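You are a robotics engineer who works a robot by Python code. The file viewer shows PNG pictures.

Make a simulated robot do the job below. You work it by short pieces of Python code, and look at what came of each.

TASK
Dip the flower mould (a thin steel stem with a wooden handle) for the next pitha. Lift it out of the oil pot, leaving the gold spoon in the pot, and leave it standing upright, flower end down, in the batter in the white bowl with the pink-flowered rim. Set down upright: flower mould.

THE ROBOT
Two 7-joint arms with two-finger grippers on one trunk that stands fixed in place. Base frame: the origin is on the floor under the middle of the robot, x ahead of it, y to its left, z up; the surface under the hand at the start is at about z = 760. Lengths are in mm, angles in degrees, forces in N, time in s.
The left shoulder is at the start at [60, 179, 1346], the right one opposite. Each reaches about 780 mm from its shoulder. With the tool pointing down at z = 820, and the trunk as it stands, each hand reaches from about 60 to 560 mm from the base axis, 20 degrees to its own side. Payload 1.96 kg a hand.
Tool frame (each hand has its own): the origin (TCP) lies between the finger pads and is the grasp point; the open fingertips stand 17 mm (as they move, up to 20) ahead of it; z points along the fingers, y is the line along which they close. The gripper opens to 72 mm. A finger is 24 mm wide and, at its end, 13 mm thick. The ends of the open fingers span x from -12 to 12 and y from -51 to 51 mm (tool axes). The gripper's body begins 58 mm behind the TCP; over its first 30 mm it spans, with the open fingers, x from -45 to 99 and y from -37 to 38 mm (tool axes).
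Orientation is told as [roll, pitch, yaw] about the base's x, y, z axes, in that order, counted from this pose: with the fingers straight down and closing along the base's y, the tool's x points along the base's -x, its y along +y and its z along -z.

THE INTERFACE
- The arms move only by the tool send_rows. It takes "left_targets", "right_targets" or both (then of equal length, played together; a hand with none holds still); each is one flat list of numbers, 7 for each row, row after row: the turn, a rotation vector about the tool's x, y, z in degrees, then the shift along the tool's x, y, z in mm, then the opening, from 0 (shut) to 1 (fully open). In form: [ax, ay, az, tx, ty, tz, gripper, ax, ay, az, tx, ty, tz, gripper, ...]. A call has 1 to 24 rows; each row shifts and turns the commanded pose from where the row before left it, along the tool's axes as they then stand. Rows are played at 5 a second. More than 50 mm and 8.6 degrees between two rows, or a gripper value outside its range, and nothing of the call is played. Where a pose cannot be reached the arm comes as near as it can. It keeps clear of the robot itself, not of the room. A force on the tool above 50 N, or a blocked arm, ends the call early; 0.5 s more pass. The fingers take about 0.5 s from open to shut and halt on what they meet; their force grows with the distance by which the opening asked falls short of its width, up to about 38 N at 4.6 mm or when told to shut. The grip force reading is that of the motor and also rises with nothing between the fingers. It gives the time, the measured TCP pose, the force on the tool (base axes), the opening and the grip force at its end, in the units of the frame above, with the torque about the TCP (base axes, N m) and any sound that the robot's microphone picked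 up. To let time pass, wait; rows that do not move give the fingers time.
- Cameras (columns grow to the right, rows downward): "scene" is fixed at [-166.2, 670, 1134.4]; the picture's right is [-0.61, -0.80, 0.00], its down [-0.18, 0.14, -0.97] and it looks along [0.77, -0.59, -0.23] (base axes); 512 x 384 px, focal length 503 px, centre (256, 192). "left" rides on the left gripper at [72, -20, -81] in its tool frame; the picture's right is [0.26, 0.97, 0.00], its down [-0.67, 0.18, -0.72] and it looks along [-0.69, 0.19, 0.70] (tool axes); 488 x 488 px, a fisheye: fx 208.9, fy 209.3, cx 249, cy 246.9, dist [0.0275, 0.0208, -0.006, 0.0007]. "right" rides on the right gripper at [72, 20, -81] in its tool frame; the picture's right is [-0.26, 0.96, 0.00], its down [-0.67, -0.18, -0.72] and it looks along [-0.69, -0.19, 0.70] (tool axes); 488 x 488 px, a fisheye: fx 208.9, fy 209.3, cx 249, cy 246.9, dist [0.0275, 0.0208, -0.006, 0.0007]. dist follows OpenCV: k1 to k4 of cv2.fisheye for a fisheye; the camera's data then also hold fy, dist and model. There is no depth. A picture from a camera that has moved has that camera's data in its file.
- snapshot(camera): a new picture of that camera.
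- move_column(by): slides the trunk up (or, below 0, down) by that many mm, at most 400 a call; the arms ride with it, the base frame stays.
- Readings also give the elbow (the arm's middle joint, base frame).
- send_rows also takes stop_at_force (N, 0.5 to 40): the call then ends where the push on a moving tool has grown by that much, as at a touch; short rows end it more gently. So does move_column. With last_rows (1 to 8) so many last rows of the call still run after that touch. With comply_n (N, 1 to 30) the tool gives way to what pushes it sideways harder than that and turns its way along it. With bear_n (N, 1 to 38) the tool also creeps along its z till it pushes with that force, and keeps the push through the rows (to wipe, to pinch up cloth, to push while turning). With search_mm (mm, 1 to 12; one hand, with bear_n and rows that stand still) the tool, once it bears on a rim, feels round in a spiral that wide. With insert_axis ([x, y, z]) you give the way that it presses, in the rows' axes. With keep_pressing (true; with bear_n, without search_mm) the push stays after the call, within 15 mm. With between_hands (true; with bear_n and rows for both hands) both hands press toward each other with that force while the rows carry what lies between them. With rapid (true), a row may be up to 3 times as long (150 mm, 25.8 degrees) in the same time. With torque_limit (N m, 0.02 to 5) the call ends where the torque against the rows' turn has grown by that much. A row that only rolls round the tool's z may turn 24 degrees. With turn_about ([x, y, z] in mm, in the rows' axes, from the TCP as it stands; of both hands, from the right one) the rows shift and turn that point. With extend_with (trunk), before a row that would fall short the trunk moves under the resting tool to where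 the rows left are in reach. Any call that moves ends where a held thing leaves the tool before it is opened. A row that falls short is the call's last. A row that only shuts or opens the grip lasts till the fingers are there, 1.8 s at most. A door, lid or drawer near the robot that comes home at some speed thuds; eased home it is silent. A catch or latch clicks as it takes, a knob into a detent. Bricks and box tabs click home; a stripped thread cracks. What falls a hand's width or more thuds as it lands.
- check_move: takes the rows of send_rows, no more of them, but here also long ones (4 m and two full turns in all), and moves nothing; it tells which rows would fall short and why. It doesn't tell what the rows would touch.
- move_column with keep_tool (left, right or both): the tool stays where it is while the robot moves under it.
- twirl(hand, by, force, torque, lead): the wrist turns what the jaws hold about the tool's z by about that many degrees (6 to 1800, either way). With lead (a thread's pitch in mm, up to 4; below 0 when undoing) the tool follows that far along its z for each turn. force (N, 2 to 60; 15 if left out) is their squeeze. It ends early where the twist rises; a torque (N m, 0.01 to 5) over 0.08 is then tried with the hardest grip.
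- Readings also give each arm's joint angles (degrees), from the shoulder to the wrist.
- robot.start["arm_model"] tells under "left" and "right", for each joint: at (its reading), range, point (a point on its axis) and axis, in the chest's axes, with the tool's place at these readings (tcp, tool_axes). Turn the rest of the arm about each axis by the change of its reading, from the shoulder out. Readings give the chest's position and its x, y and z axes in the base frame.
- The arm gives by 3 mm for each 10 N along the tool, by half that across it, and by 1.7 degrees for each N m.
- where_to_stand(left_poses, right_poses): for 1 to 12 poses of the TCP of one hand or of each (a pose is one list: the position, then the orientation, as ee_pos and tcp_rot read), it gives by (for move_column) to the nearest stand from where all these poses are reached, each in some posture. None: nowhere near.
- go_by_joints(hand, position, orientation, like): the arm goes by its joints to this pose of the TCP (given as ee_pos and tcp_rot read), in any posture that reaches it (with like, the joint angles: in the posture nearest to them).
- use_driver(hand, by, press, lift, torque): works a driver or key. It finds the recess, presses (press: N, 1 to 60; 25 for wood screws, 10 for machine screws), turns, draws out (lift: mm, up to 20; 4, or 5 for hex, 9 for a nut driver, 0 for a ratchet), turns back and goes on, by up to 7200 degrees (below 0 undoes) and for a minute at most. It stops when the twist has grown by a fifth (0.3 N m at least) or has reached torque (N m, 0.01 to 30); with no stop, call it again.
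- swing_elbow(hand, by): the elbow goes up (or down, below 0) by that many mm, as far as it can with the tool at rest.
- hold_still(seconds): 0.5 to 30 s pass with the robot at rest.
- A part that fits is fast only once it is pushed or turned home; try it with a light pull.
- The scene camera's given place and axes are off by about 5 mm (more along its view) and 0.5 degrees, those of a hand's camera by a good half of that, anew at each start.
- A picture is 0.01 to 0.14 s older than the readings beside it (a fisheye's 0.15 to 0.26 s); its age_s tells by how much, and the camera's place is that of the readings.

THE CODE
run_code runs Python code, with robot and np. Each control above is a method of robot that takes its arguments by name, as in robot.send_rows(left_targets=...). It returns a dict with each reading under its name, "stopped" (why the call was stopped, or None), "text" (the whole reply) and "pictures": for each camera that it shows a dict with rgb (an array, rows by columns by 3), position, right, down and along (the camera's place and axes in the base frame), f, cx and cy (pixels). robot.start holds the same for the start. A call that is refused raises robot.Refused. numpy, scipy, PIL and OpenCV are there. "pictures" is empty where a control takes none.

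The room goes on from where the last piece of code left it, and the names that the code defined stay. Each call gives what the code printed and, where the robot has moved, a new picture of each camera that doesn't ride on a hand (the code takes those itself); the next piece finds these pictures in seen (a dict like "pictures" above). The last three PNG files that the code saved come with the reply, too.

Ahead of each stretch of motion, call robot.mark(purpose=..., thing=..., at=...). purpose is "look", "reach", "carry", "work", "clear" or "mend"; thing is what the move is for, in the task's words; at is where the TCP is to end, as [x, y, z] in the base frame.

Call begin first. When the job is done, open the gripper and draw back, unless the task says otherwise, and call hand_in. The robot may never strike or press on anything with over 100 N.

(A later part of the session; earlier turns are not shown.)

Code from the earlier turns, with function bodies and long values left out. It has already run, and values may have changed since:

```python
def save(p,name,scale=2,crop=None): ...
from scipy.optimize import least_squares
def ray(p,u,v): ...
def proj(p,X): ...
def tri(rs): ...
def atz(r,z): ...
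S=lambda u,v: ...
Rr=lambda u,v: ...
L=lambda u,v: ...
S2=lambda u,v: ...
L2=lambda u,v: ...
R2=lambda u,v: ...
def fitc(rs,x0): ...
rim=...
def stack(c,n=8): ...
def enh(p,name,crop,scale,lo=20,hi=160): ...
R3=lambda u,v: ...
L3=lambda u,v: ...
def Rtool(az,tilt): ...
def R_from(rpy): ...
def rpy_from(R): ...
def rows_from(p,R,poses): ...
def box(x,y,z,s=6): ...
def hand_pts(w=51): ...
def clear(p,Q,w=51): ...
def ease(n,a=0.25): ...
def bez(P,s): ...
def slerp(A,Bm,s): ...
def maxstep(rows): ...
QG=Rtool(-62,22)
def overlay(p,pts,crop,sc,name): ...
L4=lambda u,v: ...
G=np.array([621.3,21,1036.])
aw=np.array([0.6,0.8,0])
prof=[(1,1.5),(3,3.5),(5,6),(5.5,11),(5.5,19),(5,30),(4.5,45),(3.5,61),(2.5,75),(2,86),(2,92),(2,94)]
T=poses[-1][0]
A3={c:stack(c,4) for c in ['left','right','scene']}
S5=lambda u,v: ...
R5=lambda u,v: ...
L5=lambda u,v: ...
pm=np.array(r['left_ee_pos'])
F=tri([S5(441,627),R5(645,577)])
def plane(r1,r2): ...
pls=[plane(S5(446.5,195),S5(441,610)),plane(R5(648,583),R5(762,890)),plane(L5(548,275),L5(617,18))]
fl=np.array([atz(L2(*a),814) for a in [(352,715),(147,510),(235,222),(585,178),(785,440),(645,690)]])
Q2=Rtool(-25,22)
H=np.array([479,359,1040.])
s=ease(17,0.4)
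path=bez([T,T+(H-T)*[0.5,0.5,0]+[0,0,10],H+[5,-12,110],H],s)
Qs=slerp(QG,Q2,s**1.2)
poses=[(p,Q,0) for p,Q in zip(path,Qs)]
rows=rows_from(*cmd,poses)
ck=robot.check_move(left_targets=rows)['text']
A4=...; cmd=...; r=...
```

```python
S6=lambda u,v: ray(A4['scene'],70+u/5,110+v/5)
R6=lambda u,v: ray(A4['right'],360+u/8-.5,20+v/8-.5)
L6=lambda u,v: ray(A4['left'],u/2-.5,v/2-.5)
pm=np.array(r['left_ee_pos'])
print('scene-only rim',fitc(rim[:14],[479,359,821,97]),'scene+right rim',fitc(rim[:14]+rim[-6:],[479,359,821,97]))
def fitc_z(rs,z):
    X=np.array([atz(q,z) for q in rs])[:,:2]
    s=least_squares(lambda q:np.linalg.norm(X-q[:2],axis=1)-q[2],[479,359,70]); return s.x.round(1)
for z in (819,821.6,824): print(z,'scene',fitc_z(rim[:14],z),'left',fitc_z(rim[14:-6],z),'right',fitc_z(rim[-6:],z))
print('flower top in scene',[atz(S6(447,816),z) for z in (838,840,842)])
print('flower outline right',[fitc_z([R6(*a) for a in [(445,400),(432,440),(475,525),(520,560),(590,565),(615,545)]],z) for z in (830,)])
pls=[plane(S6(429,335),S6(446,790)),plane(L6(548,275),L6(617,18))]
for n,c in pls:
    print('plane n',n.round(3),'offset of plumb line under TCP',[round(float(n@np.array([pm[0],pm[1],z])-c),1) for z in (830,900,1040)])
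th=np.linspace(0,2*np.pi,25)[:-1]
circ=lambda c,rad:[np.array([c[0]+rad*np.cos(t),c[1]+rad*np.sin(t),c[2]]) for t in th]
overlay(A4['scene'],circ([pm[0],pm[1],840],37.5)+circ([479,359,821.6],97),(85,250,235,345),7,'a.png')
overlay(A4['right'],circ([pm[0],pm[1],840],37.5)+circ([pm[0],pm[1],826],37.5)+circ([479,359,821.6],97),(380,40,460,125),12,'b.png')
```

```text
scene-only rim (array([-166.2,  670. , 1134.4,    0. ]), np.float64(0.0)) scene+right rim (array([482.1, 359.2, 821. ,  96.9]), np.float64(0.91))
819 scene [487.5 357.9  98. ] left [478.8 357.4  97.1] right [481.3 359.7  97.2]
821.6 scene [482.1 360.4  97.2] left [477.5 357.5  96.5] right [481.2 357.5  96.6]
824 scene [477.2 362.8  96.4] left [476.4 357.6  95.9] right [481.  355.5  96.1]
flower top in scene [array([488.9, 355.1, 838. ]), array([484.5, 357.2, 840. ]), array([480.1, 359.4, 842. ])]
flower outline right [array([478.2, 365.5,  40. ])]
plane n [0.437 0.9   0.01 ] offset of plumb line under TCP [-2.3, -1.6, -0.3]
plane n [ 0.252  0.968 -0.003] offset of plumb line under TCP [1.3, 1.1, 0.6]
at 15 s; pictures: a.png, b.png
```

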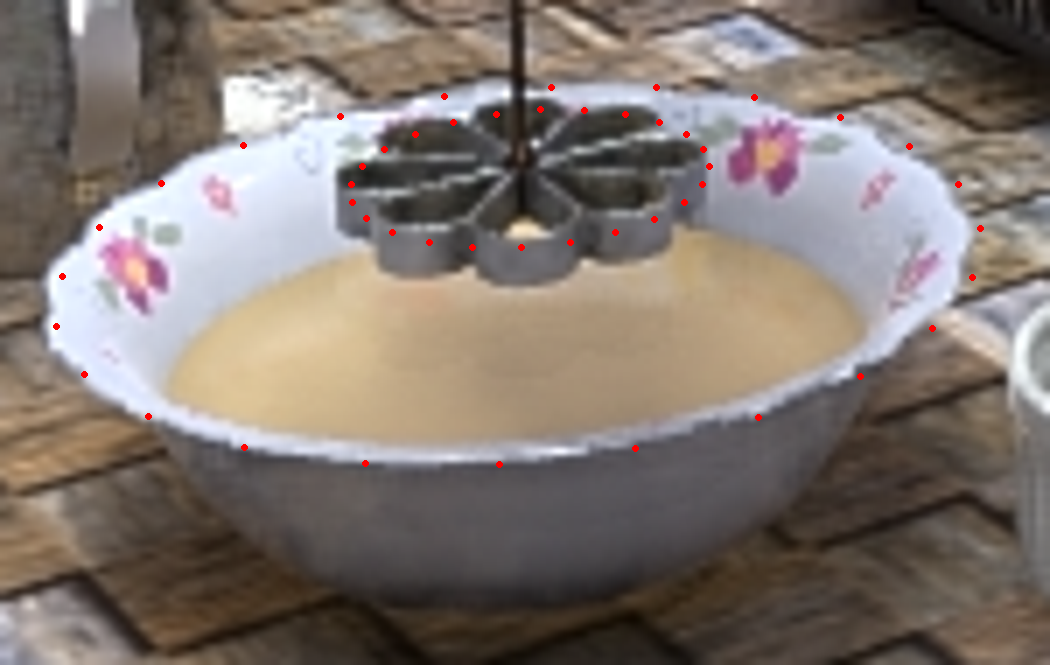

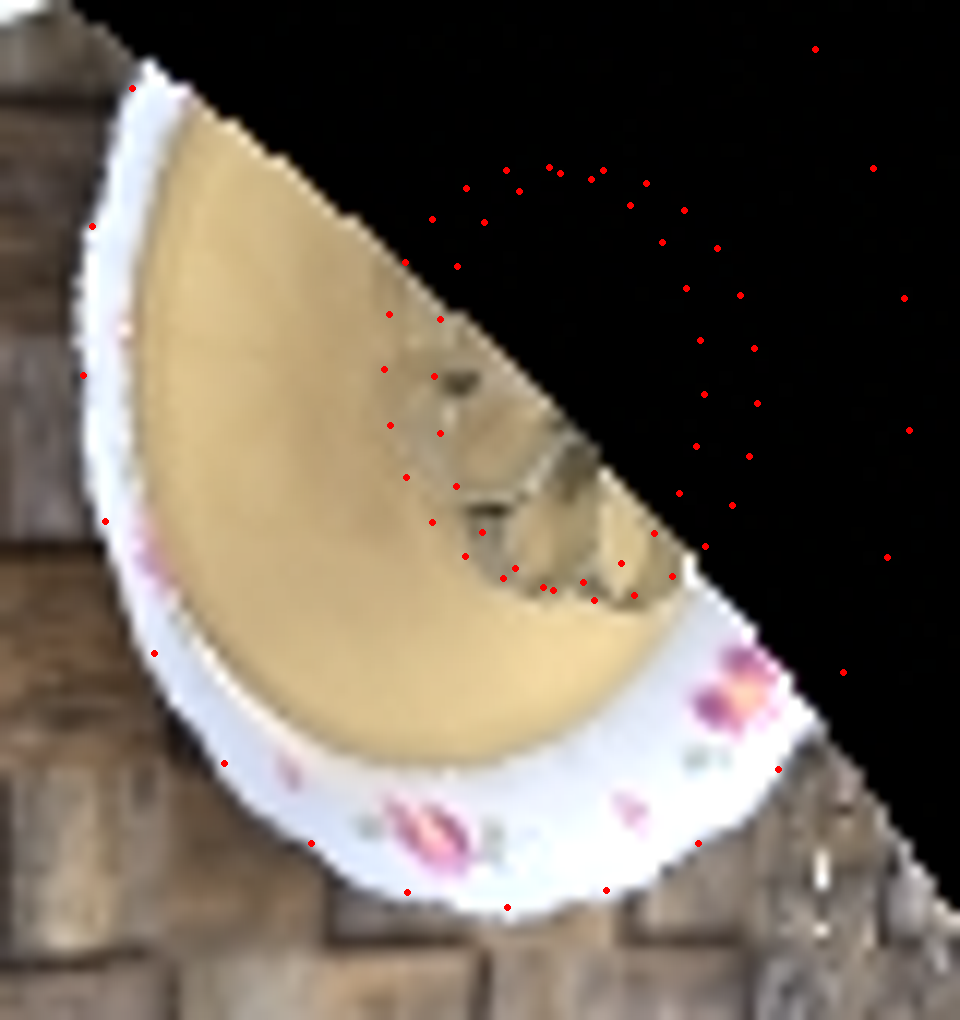

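```python
dz=[3,5,5,5,5,5,5,5,4,3,2]+[1.5]*13
zs=1040-np.cumsum(dz)
poses=[(np.array([479+2.2*min(1,(i+1)/5),359+0.3*min(1,(i+1)/5),z]),Q2,0) for i,z in enumerate(zs)]
rows=rows_from(*cmd,poses); ck=robot.check_move(left_targets=rows)['text']; print(ck,zs)
if 'every row' in ck:
    robot.mark(purpose='carry',thing='flower mould',at=[479.,359.,980.])
    r=robot.send_rows(left_targets=rows,stop_at_force=2.5); print(r['text'])
    A5={c:stack(c,4) for c in ['left','right','scene']}
    save(A5['left'],'a.png',2); save(A5['right'],'b.png',8,(360,20,488,150)); save(A5['scene'],'c.png',5,(70,110,260,345))
```

```text
every row is in reach [1037.  1032.  1027.  1022.  1017.  1012.  1007.  1002.   998.   995.
  993.   991.5  990.   988.5  987.   985.5  984.   982.5  981.   979.5
  978.   976.5  975.   973.5]
t: 20.0
left_ee_pos: [479.5, 359.3, 974.8]
left_tcp_rot: [0.1, -68.3, -25.0]
left_contact_force: [1.0, -0.6, -1.2]
left_wrist_torque: [-0.01, 0.01, 0.0]
left_grip_width: 9.5
left_grip_force: 27.0
left_joint angles: [98.4, 115.0, 58.0, 87.3, -9.3, 20.8, -117.7]
left_elbow: [55.4, 417.7, 1216.8]
right_ee_pos: [527.9, -28.1, 1171.8]
right_tcp_rot: [-0.1, 0.1, 0.0]
right_contact_force: [0.3, 0.0, 0.5]
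right_wrist_torque: [-0.04, 0.01, 0.0]
right_grip_width: 72.0
right_grip_force: 0.0
right_joint angles: [-19.6, 44.6, -2.6, 81.0, 2.3, 54.5, 16.4]
right_elbow: [262.2, -104.9, 1516.1]
left joints allow a turn about the tool's z of: [90.0, -340.0]
trunk travel left (down, up): [-891.0, 99.0]
chest position: [2.1, 2.1, 1346.1]
chest axes: [[1.0, 0.0, -0.0018], [0.0, 1.0, -0.0015], [0.0018, 0.0015, 1.0]]
at 20 s; pictures: scene, a.png, b.png, c.png
```

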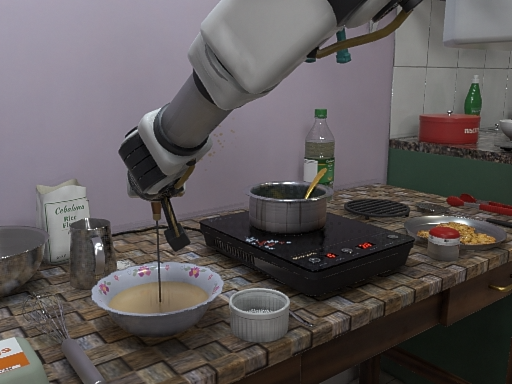

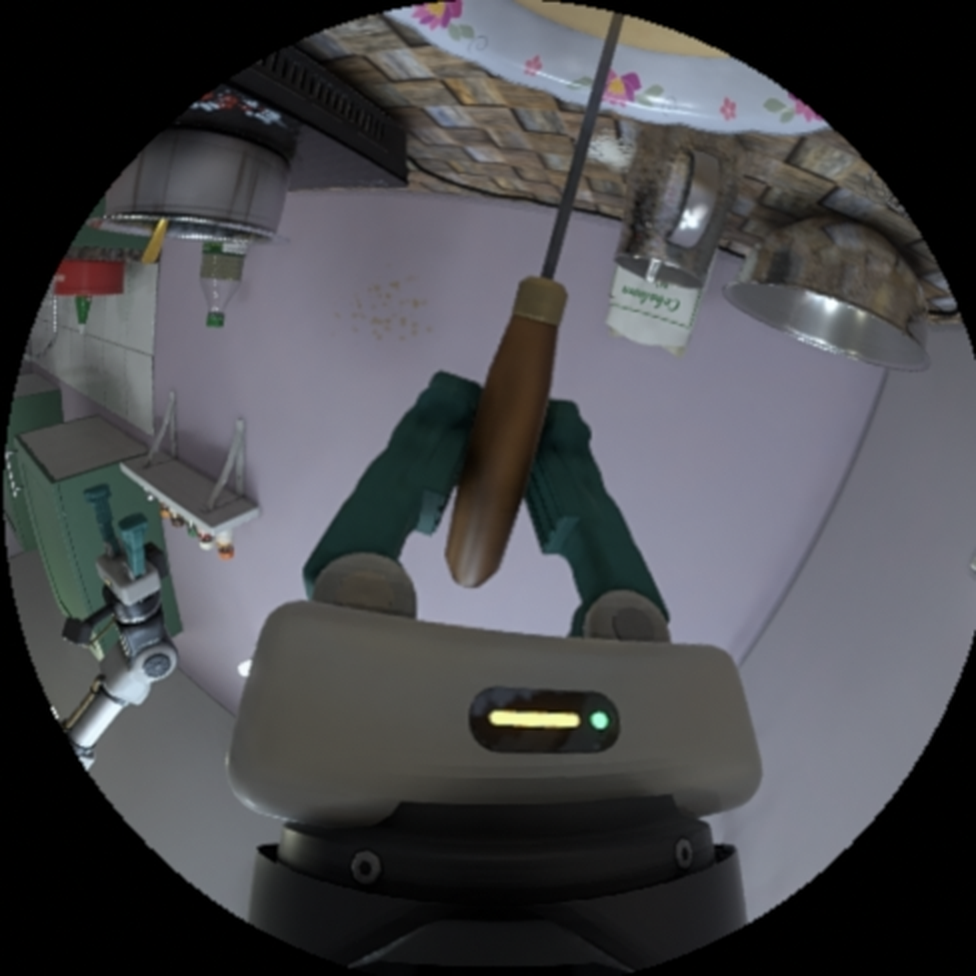

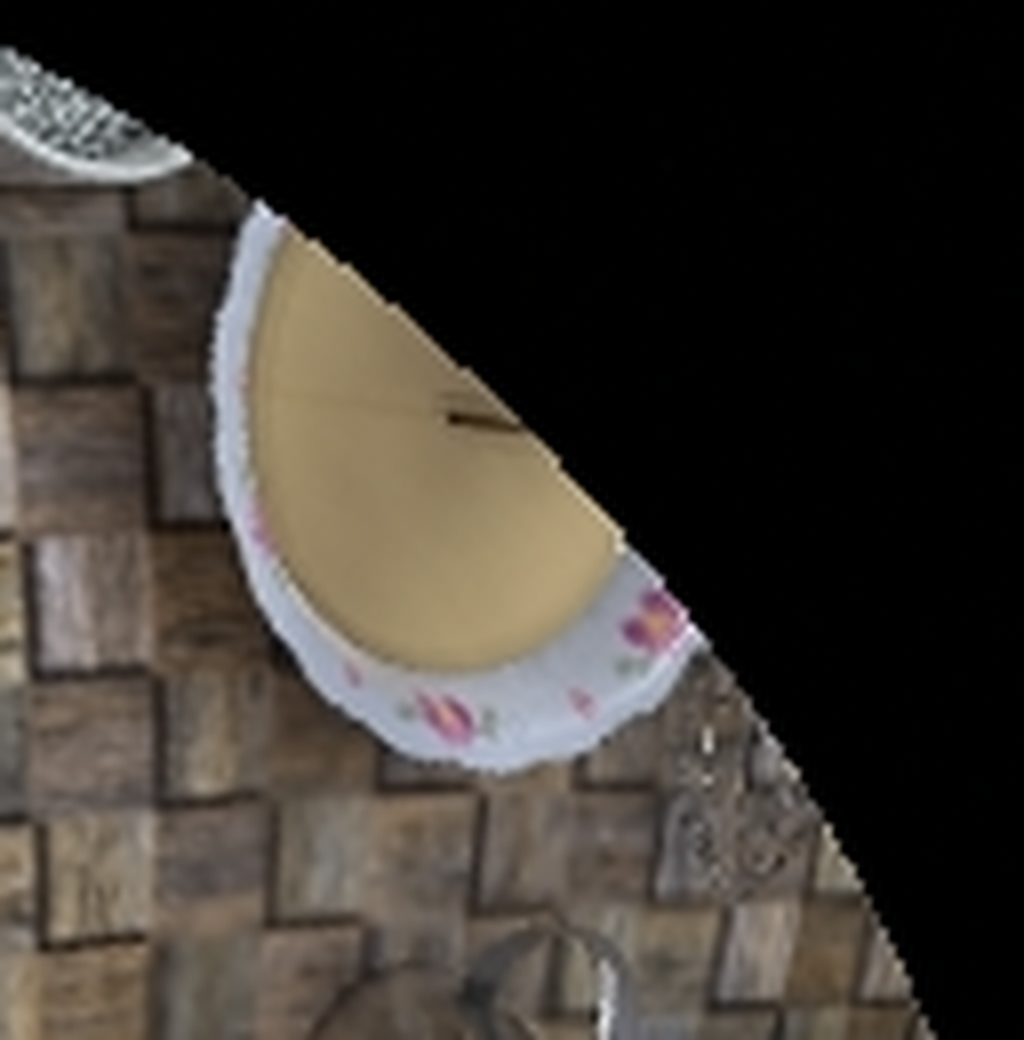

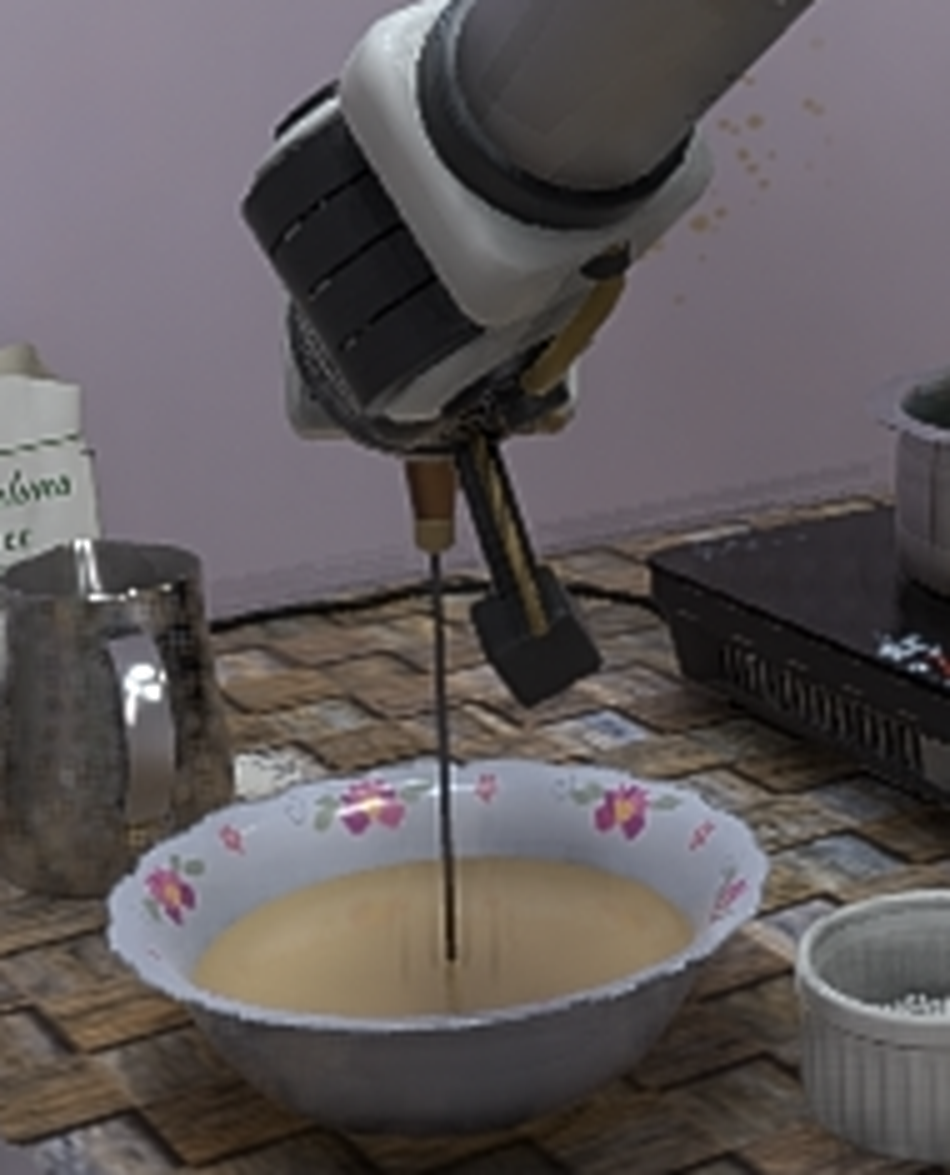

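```python
cmd=(poses[-1][0].copy(),Q2.copy())
poses=[(cmd[0]-[0,0,1.0*(i+1)],Q2,0) for i in range(16)]
robot.mark(purpose='carry',thing='flower mould',at=[479.5,359.3,968.])
r=robot.send_rows(left_targets=rows_from(*cmd,poses),stop_at_force=2.5); print(r['text'])
A6={c:stack(c,4) for c in ['left','right','scene']}
save(A6['left'],'a.png',2); save(A6['scene'],'c.png',5,(70,110,260,345))
```

```text
t: 21.3
left_ee_pos: [479.9, 358.4, 971.7]
left_tcp_rot: [-0.1, -68.1, -24.9]
left_contact_force: [0.6, 0.8, 0.5]
left_wrist_torque: [-0.02, 0.01, 0.01]
left_grip_width: 9.5
left_grip_force: 26.4
left_joint angles: [98.1, 115.3, 58.1, 86.9, -9.4, 20.8, -117.7]
left_elbow: [56.5, 415.8, 1213.7]
right_ee_pos: [527.9, -28.0, 1171.7]
right_tcp_rot: [-0.1, 0.1, 0.0]
right_contact_force: [-0.6, -0.5, -0.6]
right_wrist_torque: [-0.03, -0.01, -0.01]
right_grip_width: 72.0
right_grip_force: 0.1
right_joint angles: [-19.6, 44.6, -2.6, 80.9, 2.3, 54.5, 16.5]
right_elbow: [261.3, -107.2, 1515.6]
left joints allow a turn about the tool's z of: [90.0, -340.0]
trunk travel left (down, up): [-892.0, 98.0]
chest position: [2.0, 2.0, 1346.1]
chest axes: [[1.0, 0.0, -0.0017], [0.0, 1.0, -0.0014], [0.0017, 0.0014, 1.0]]
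stopped in row 4 (left hand): the force on the tool changed by as much as was asked; the commanded pose now lies on the row's line, as far along as the tool got
at 21 s; pictures: scene, a.png, c.png
```

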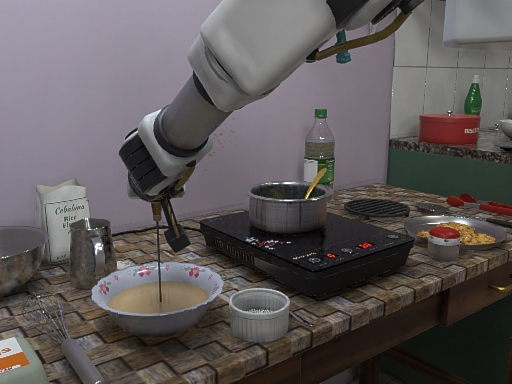

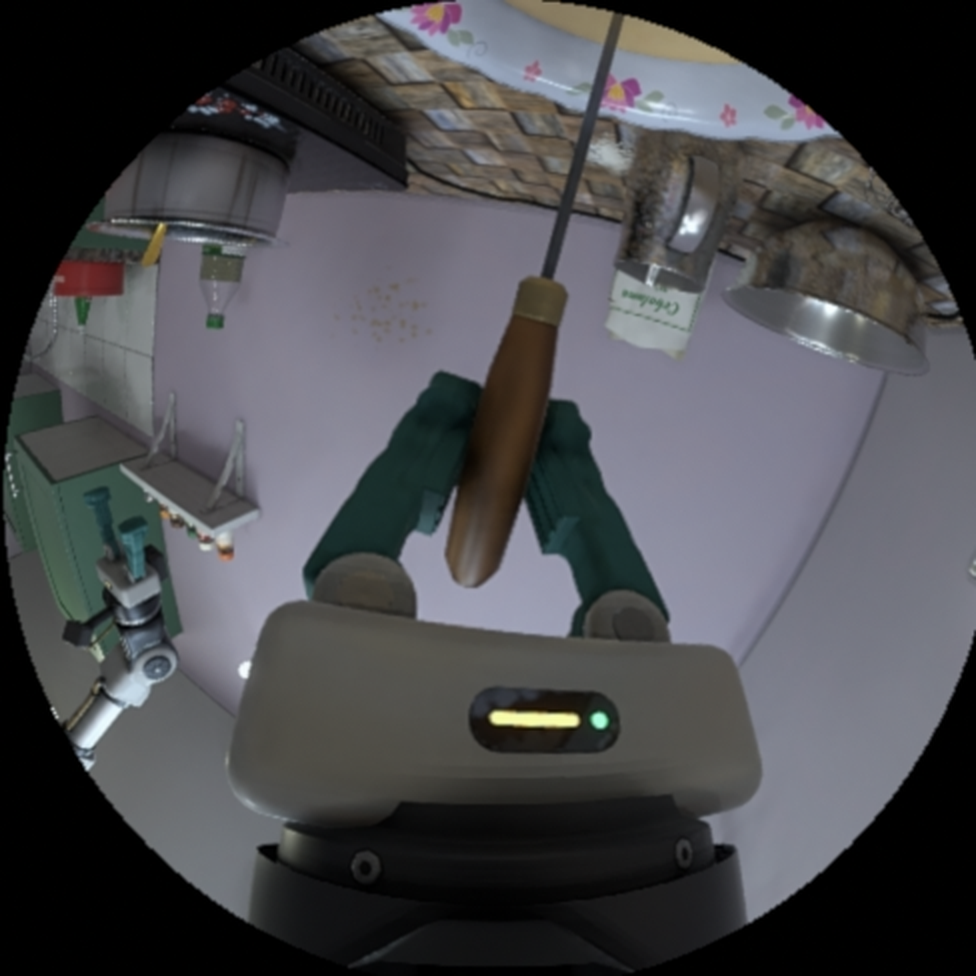

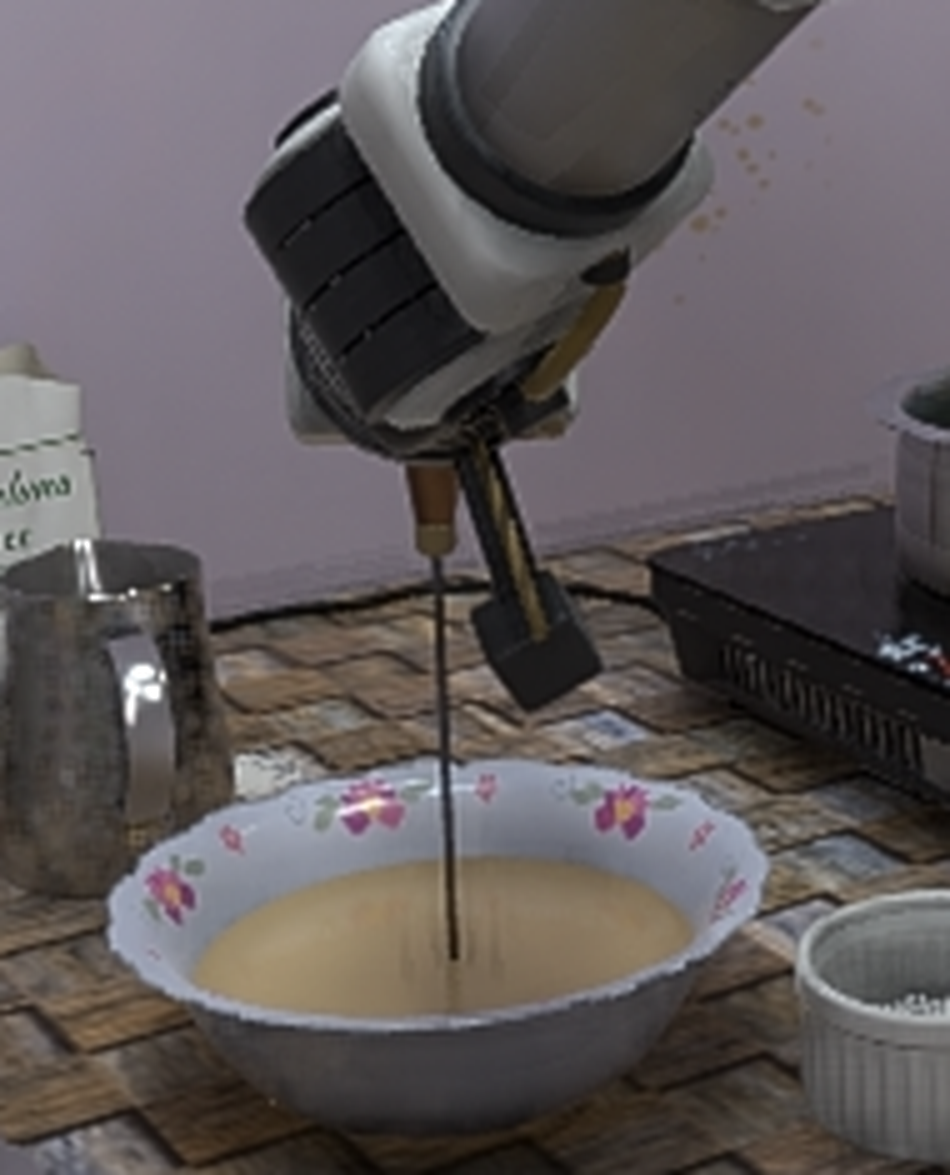

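```python
r=robot.hold_still(seconds=1.0); print(r['text'])
```

```text
t: 22.3
left_ee_pos: [479.8, 358.4, 971.7]
left_tcp_rot: [0.0, -68.2, -25.0]
left_contact_force: [1.2, -0.4, 1.9]
left_mean force: [0.41, -0.26, 1.33]
left_wrist_torque: [0.0, -0.03, -0.02]
left_grip_width: 9.5
left_grip_force: 26.3
left_joint angles: [98.1, 115.3, 58.1, 86.9, -9.4, 20.8, -117.8]
left_elbow: [54.3, 416.9, 1217.0]
right_ee_pos: [527.8, -28.1, 1171.8]
right_tcp_rot: [-0.1, 0.1, 0.0]
right_contact_force: [0.6, -0.2, 0.4]
right_mean force: [0.07, -0.09, -0.01]
right_wrist_torque: [-0.01, 0.01, -0.03]
right_grip_width: 72.0
right_grip_force: 0.2
right_joint angles: [-19.6, 44.6, -2.6, 80.9, 2.3, 54.5, 16.4]
right_elbow: [261.5, -104.6, 1516.0]
trunk travel left (down, up): [-892.0, 98.0]
chest position: [1.9, 1.9, 1346.1]
chest axes: [[1.0, 0.0, -0.0017], [0.0, 1.0, -0.0013], [0.0017, 0.0013, 1.0]]
at 22 s; pictures: scene
```

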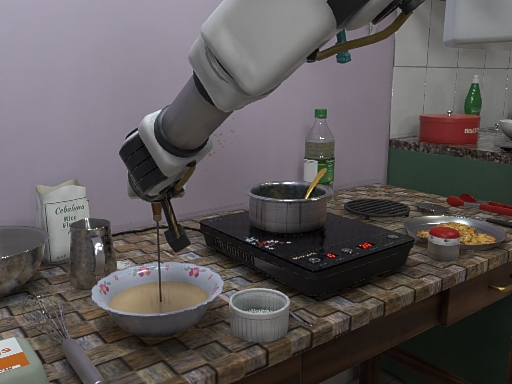

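```python
robot.mark(purpose='clear',thing='flower mould',at=[479.8,358.4,971.7])
rows=[]
for g in (0.14,0.2,0.28,0.4,0.6,0.8,1.0): rows+=[0,0,0,0,0,0,g]
r=robot.send_rows(left_targets=rows); print(r['text'])
A7={c:stack(c,4) for c in ['left','scene']}
save(A7['left'],'a.png',2); save(A7['scene'],'c.png',5,(70,110,260,345))
```

```text
t: 24.8
left_ee_pos: [479.5, 358.8, 971.7]
left_tcp_rot: [0.2, -68.1, -25.2]
left_contact_force: [-0.3, -0.4, 0.0]
left_mean force: [-0.06, -0.16, 0.36]
left_wrist_torque: [0.01, 0.05, 0.04]
left_grip_width: 71.5
left_grip_force: 0.0
left_joint angles: [98.2, 115.3, 58.1, 87.0, -9.4, 20.8, -117.8]
left_elbow: [54.8, 420.4, 1213.8]
right_ee_pos: [527.8, -28.1, 1171.8]
right_tcp_rot: [-0.1, 0.1, 0.0]
right_contact_force: [-0.1, 0.4, 0.1]
right_mean force: [0.13, -0.13, -0.01]
right_wrist_torque: [-0.01, 0.02, 0.03]
right_grip_width: 72.0
right_grip_force: 0.1
right_joint angles: [-19.6, 44.6, -2.6, 81.0, 2.3, 54.5, 16.4]
right_elbow: [261.5, -104.6, 1516.0]
left joints allow a turn about the tool's z of: [90.0, -340.0]
trunk travel left (down, up): [-892.0, 98.0]
chest position: [2.0, 2.0, 1346.1]
chest axes: [[1.0, 0.0, -0.0017], [0.0, 1.0, -0.0014], [0.0017, 0.0014, 1.0]]
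at 25 s; pictures: scene, a.png, c.png
```

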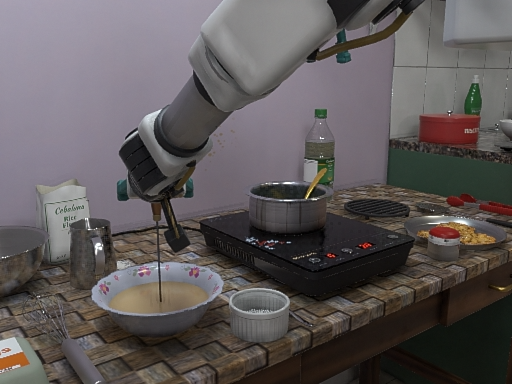

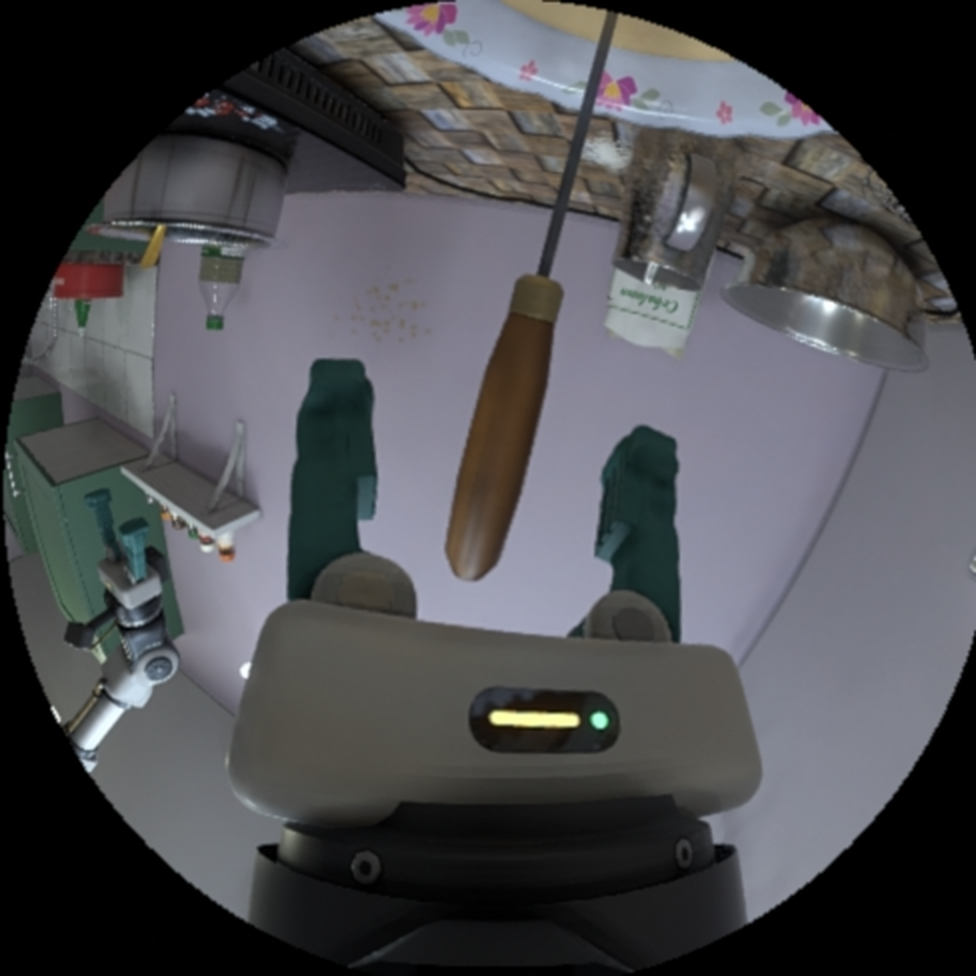

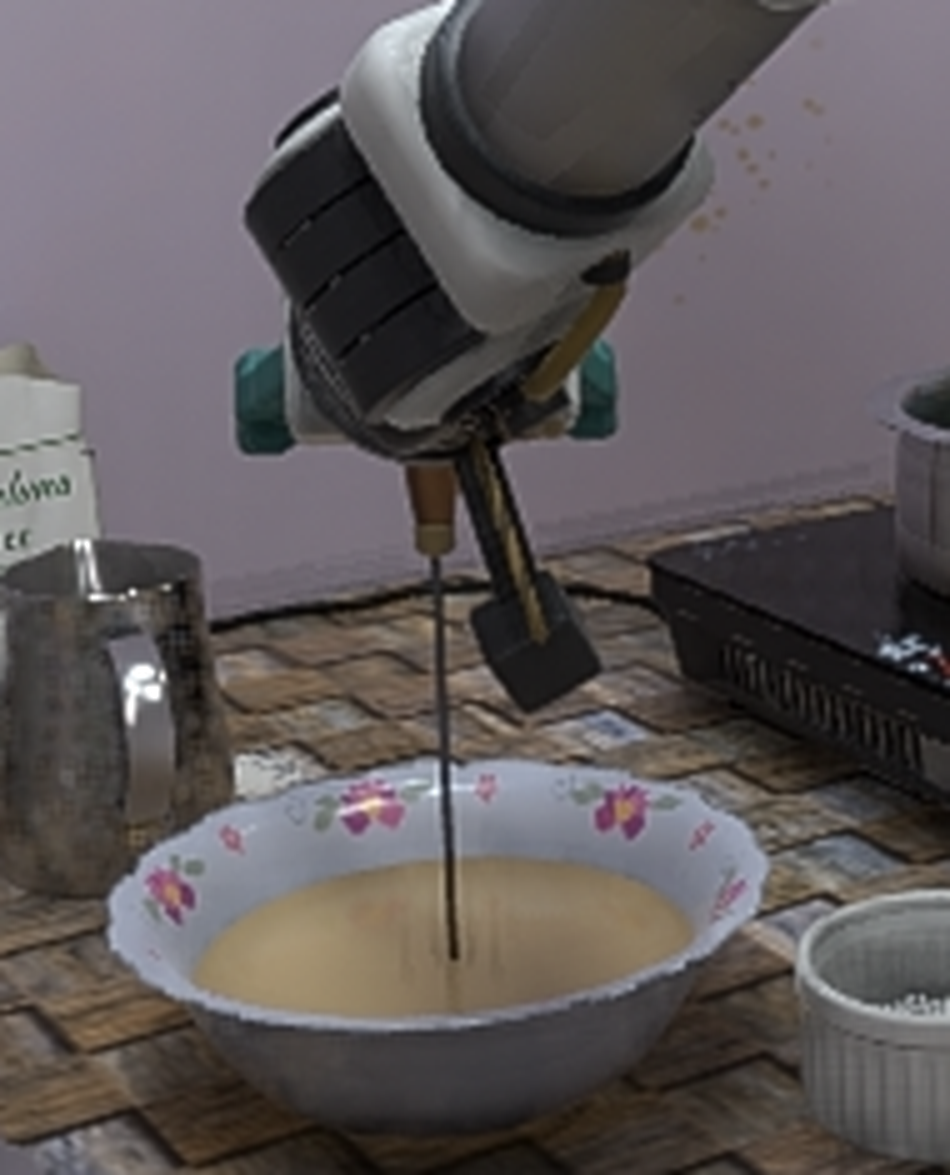

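```python
p0=np.array(r['left_ee_pos'])
E=p0-105*Q2[:,2]+[0,0,45]
s=ease(9,0.4)
path=bez([p0,p0-65*Q2[:,2],E],s)
rows=rows_from(p0,Q2,[(p,Q2,1) for p in path]); ck=robot.check_move(left_targets=rows)['text']; print(E,ck,maxstep(rows))
if 'every row' in ck:
    robot.mark(purpose='clear',thing='flower mould',at=[float(x) for x in E])
    r=robot.send_rows(left_targets=rows); print(r['text'])
    A8={c:stack(c,4) for c in ['left','right','scene']}
    save(A8['left'],'a.png',2); save(A8['right'],'b.png',2); save(A8['scene'],'c.png',2.5)
```

```text
[ 391.26703552  399.94370704 1056.03369231] every row is in reach (np.float64(0.0), np.float64(22.6))
t: 26.9
left_ee_pos: [391.6, 399.0, 1057.0]
left_tcp_rot: [0.1, -68.1, -25.0]
left_contact_force: [-0.4, 0.1, 1.1]
left_wrist_torque: [-0.01, 0.0, -0.01]
left_grip_width: 71.5
left_grip_force: 0.1
left_joint angles: [116.9, 97.3, 55.9, 107.4, -8.3, 25.4, -113.0]
left_elbow: [-34.7, 428.0, 1293.0]
right_ee_pos: [527.8, -28.0, 1171.7]
right_tcp_rot: [-0.1, 0.1, 0.0]
right_contact_force: [-0.5, -0.3, 0.2]
right_wrist_torque: [0.0, 0.01, 0.01]
right_grip_width: 72.0
right_grip_force: 0.1
right_joint angles: [-19.6, 44.7, -2.6, 80.8, 2.3, 54.6, 16.4]
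right_elbow: [264.1, -107.3, 1515.4]
left joints allow a turn about the tool's z of: [90.0, -340.0]
trunk travel left (down, up): [-892.0, 98.0]
chest position: [2.3, 2.5, 1346.6]
chest axes: [[1.0, 0.0, -0.0013], [0.0, 1.0, -0.0016], [0.0013, 0.0016, 1.0]]
at 27 s; pictures: scene, a.png, b.png, c.png
```

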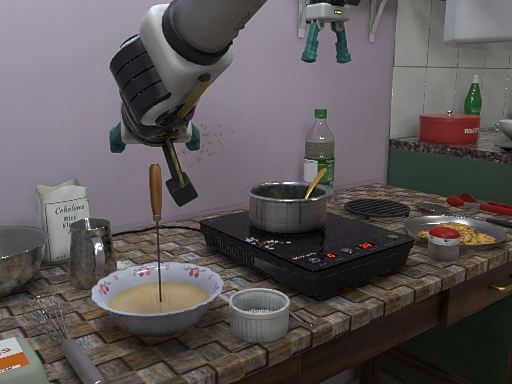

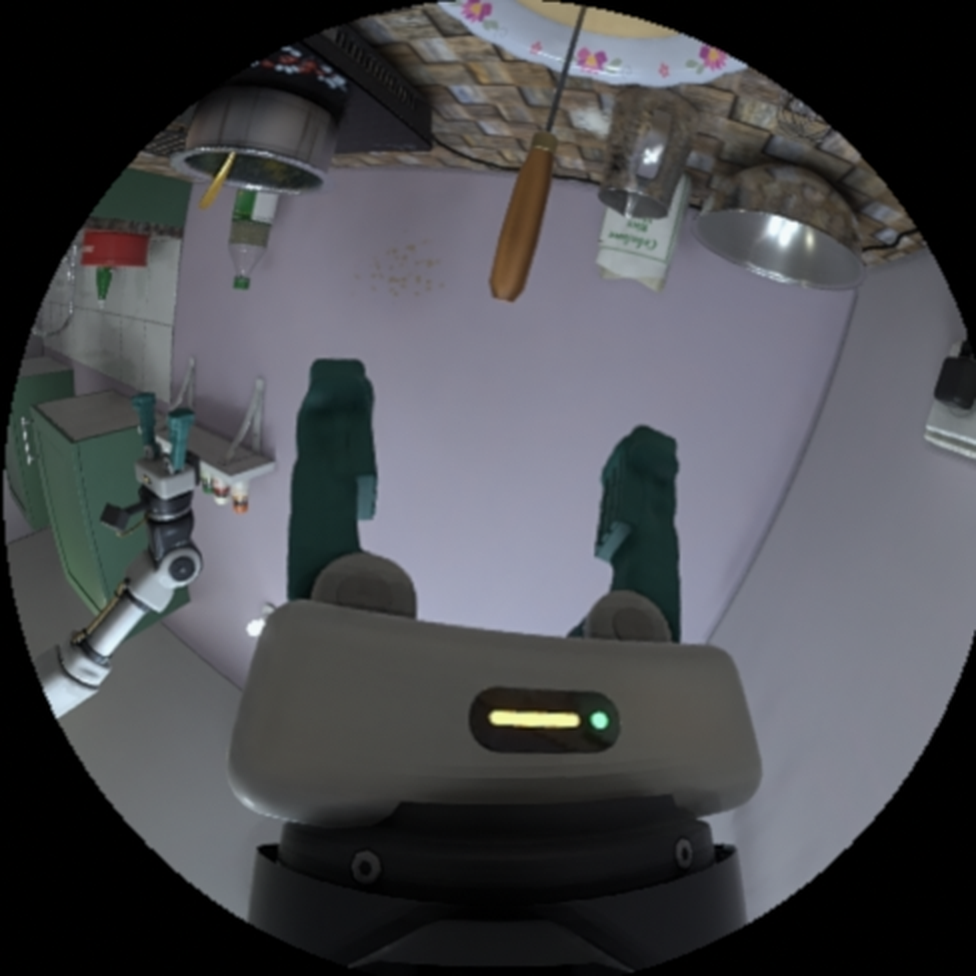

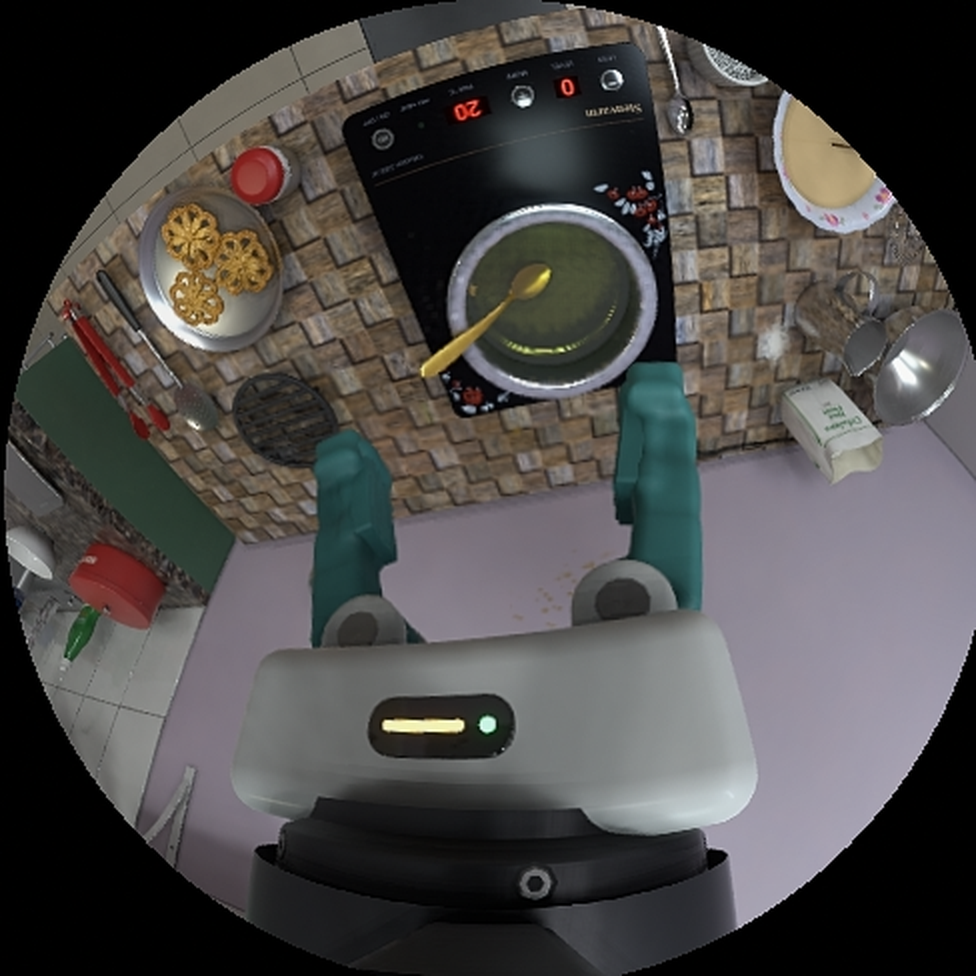

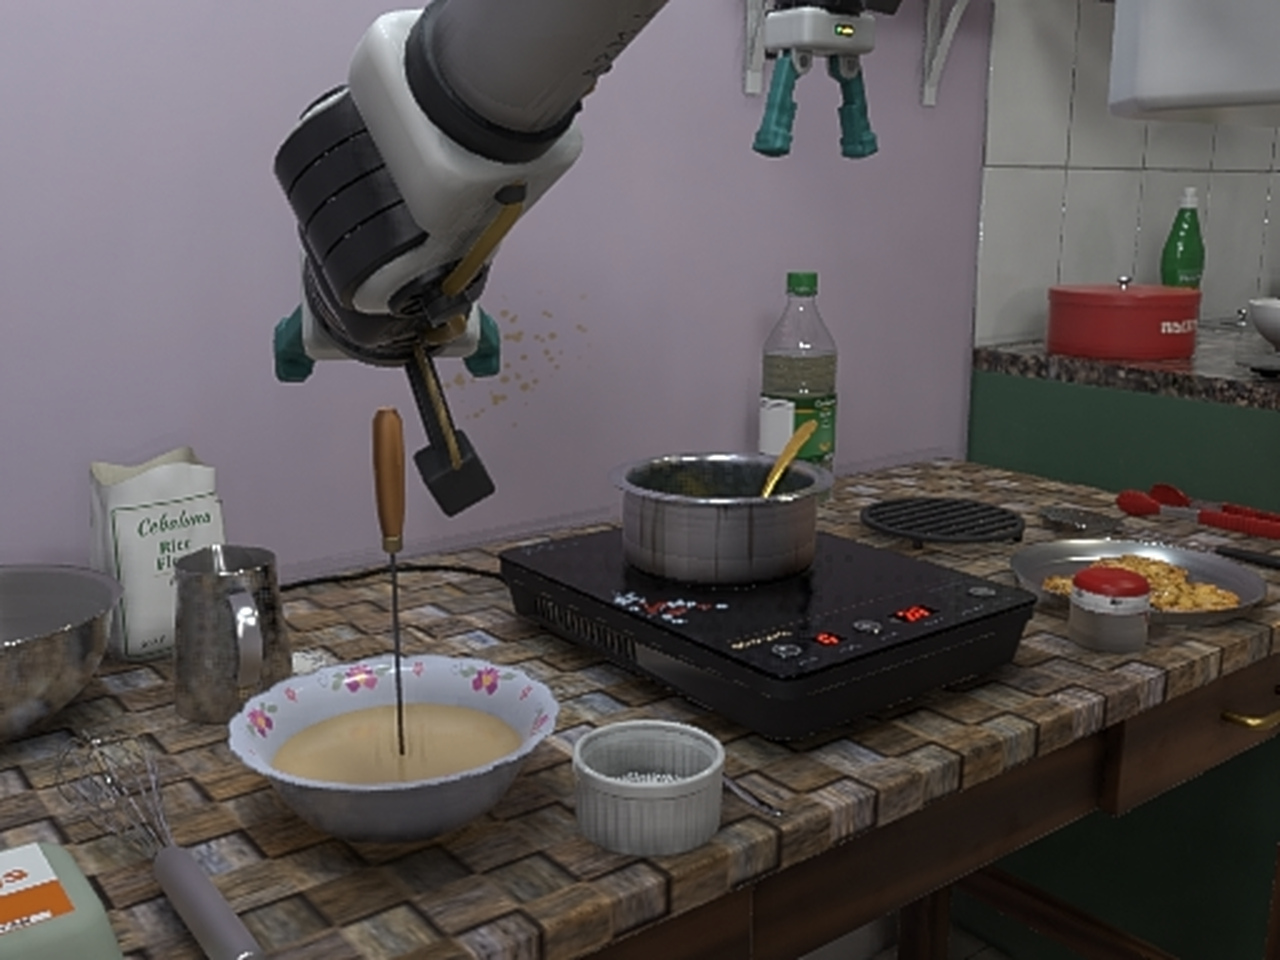

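```python
S8=lambda u,v: ray(A8['scene'],u/2.5,v/2.5)
L8=lambda u,v: ray(A8['left'],u/2-.5,v/2-.5)
top=tri([S8(386,407),L8(504,297)]); print('top',top)
bot=tri([S8(402,753),ray(A8['right'],360+448/8-.5,20+417/8-.5)]); print('stem at batter',bot)
d=top[0]-bot[0]; print('lean deg',np.degrees(np.arctan2(np.hypot(*d[:2]),d[2])))
for nm,(a,b) in dict(scene=(S8(392,553),S8(402,753)),left=(L8(549,131),L8(583,8))).items(): print(nm,np.degrees(np.arcsin(plane(a,b)[0][2])))
```

```text
top (array([ 499.3,  349.3, 1005.8]), [0.5, 0.5])
stem at batter (array([481.2, 357.7, 795. ]), [1.2, 1.2])
lean deg 5.407470415099954
scene -0.11901002117812372
left -0.6385295308383897
at 27 s; pictures: none, as the robot has not moved
```

```python
L7=lambda u,v: ray(A7['left'],u/2-.5,v/2-.5)
a=tri([L7(538,297),L8(544,142)]); print('ferrule',a)
t=tri([L7(469,574),L8(504,297)]); print('top',t)
for X in (a[0],t[0]):
    d=X-bot[0]; print('lean',np.degrees(np.arctan2(np.hypot(*d[:2]),d[2])).round(2))
overlay(A8['right'],[np.array([481.2,357.7,z]) for z in (795,805,815)],(395,55,445,95),16,'a.png')
overlay(A8['left'],[np.array([480,358.5,z]) for z in (820,860,900,922,960,1005)],(200,0,340,170),6,'b.png')
```

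```text
ferrule (array([486. , 353.2, 925.9]), [0.2, 0.2])
top (array([ 483.4,  354.8, 1007.2]), [0.2, 0.2])
lean 2.88
lean 0.98
at 27 s; pictures: a.png, b.png
```

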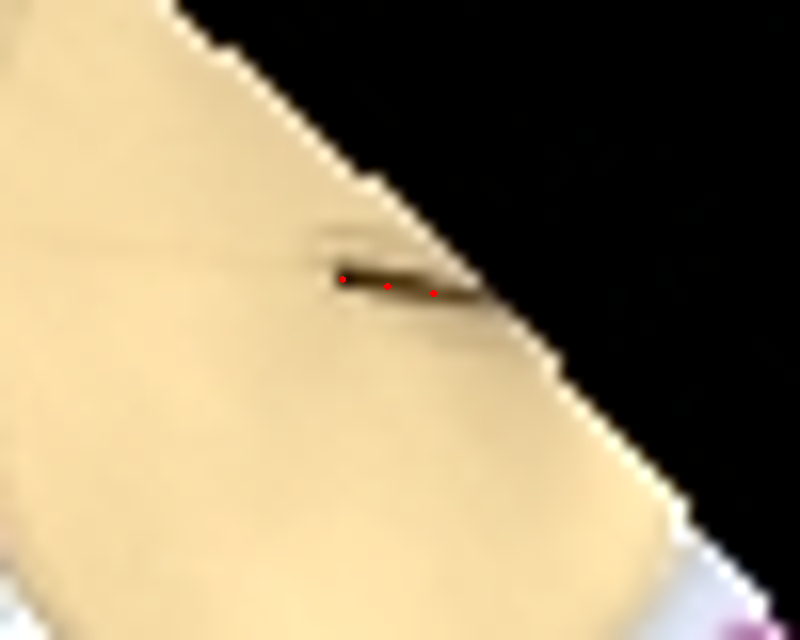

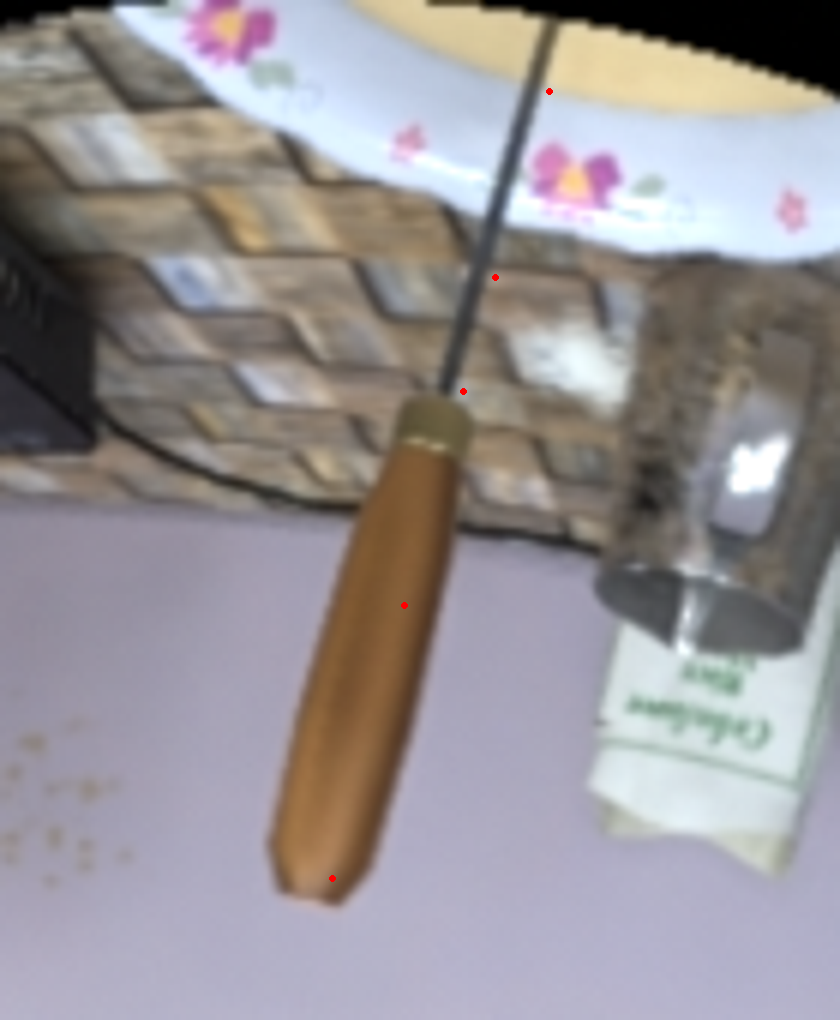

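Request:
hand_in()

```text
Handed in.
```

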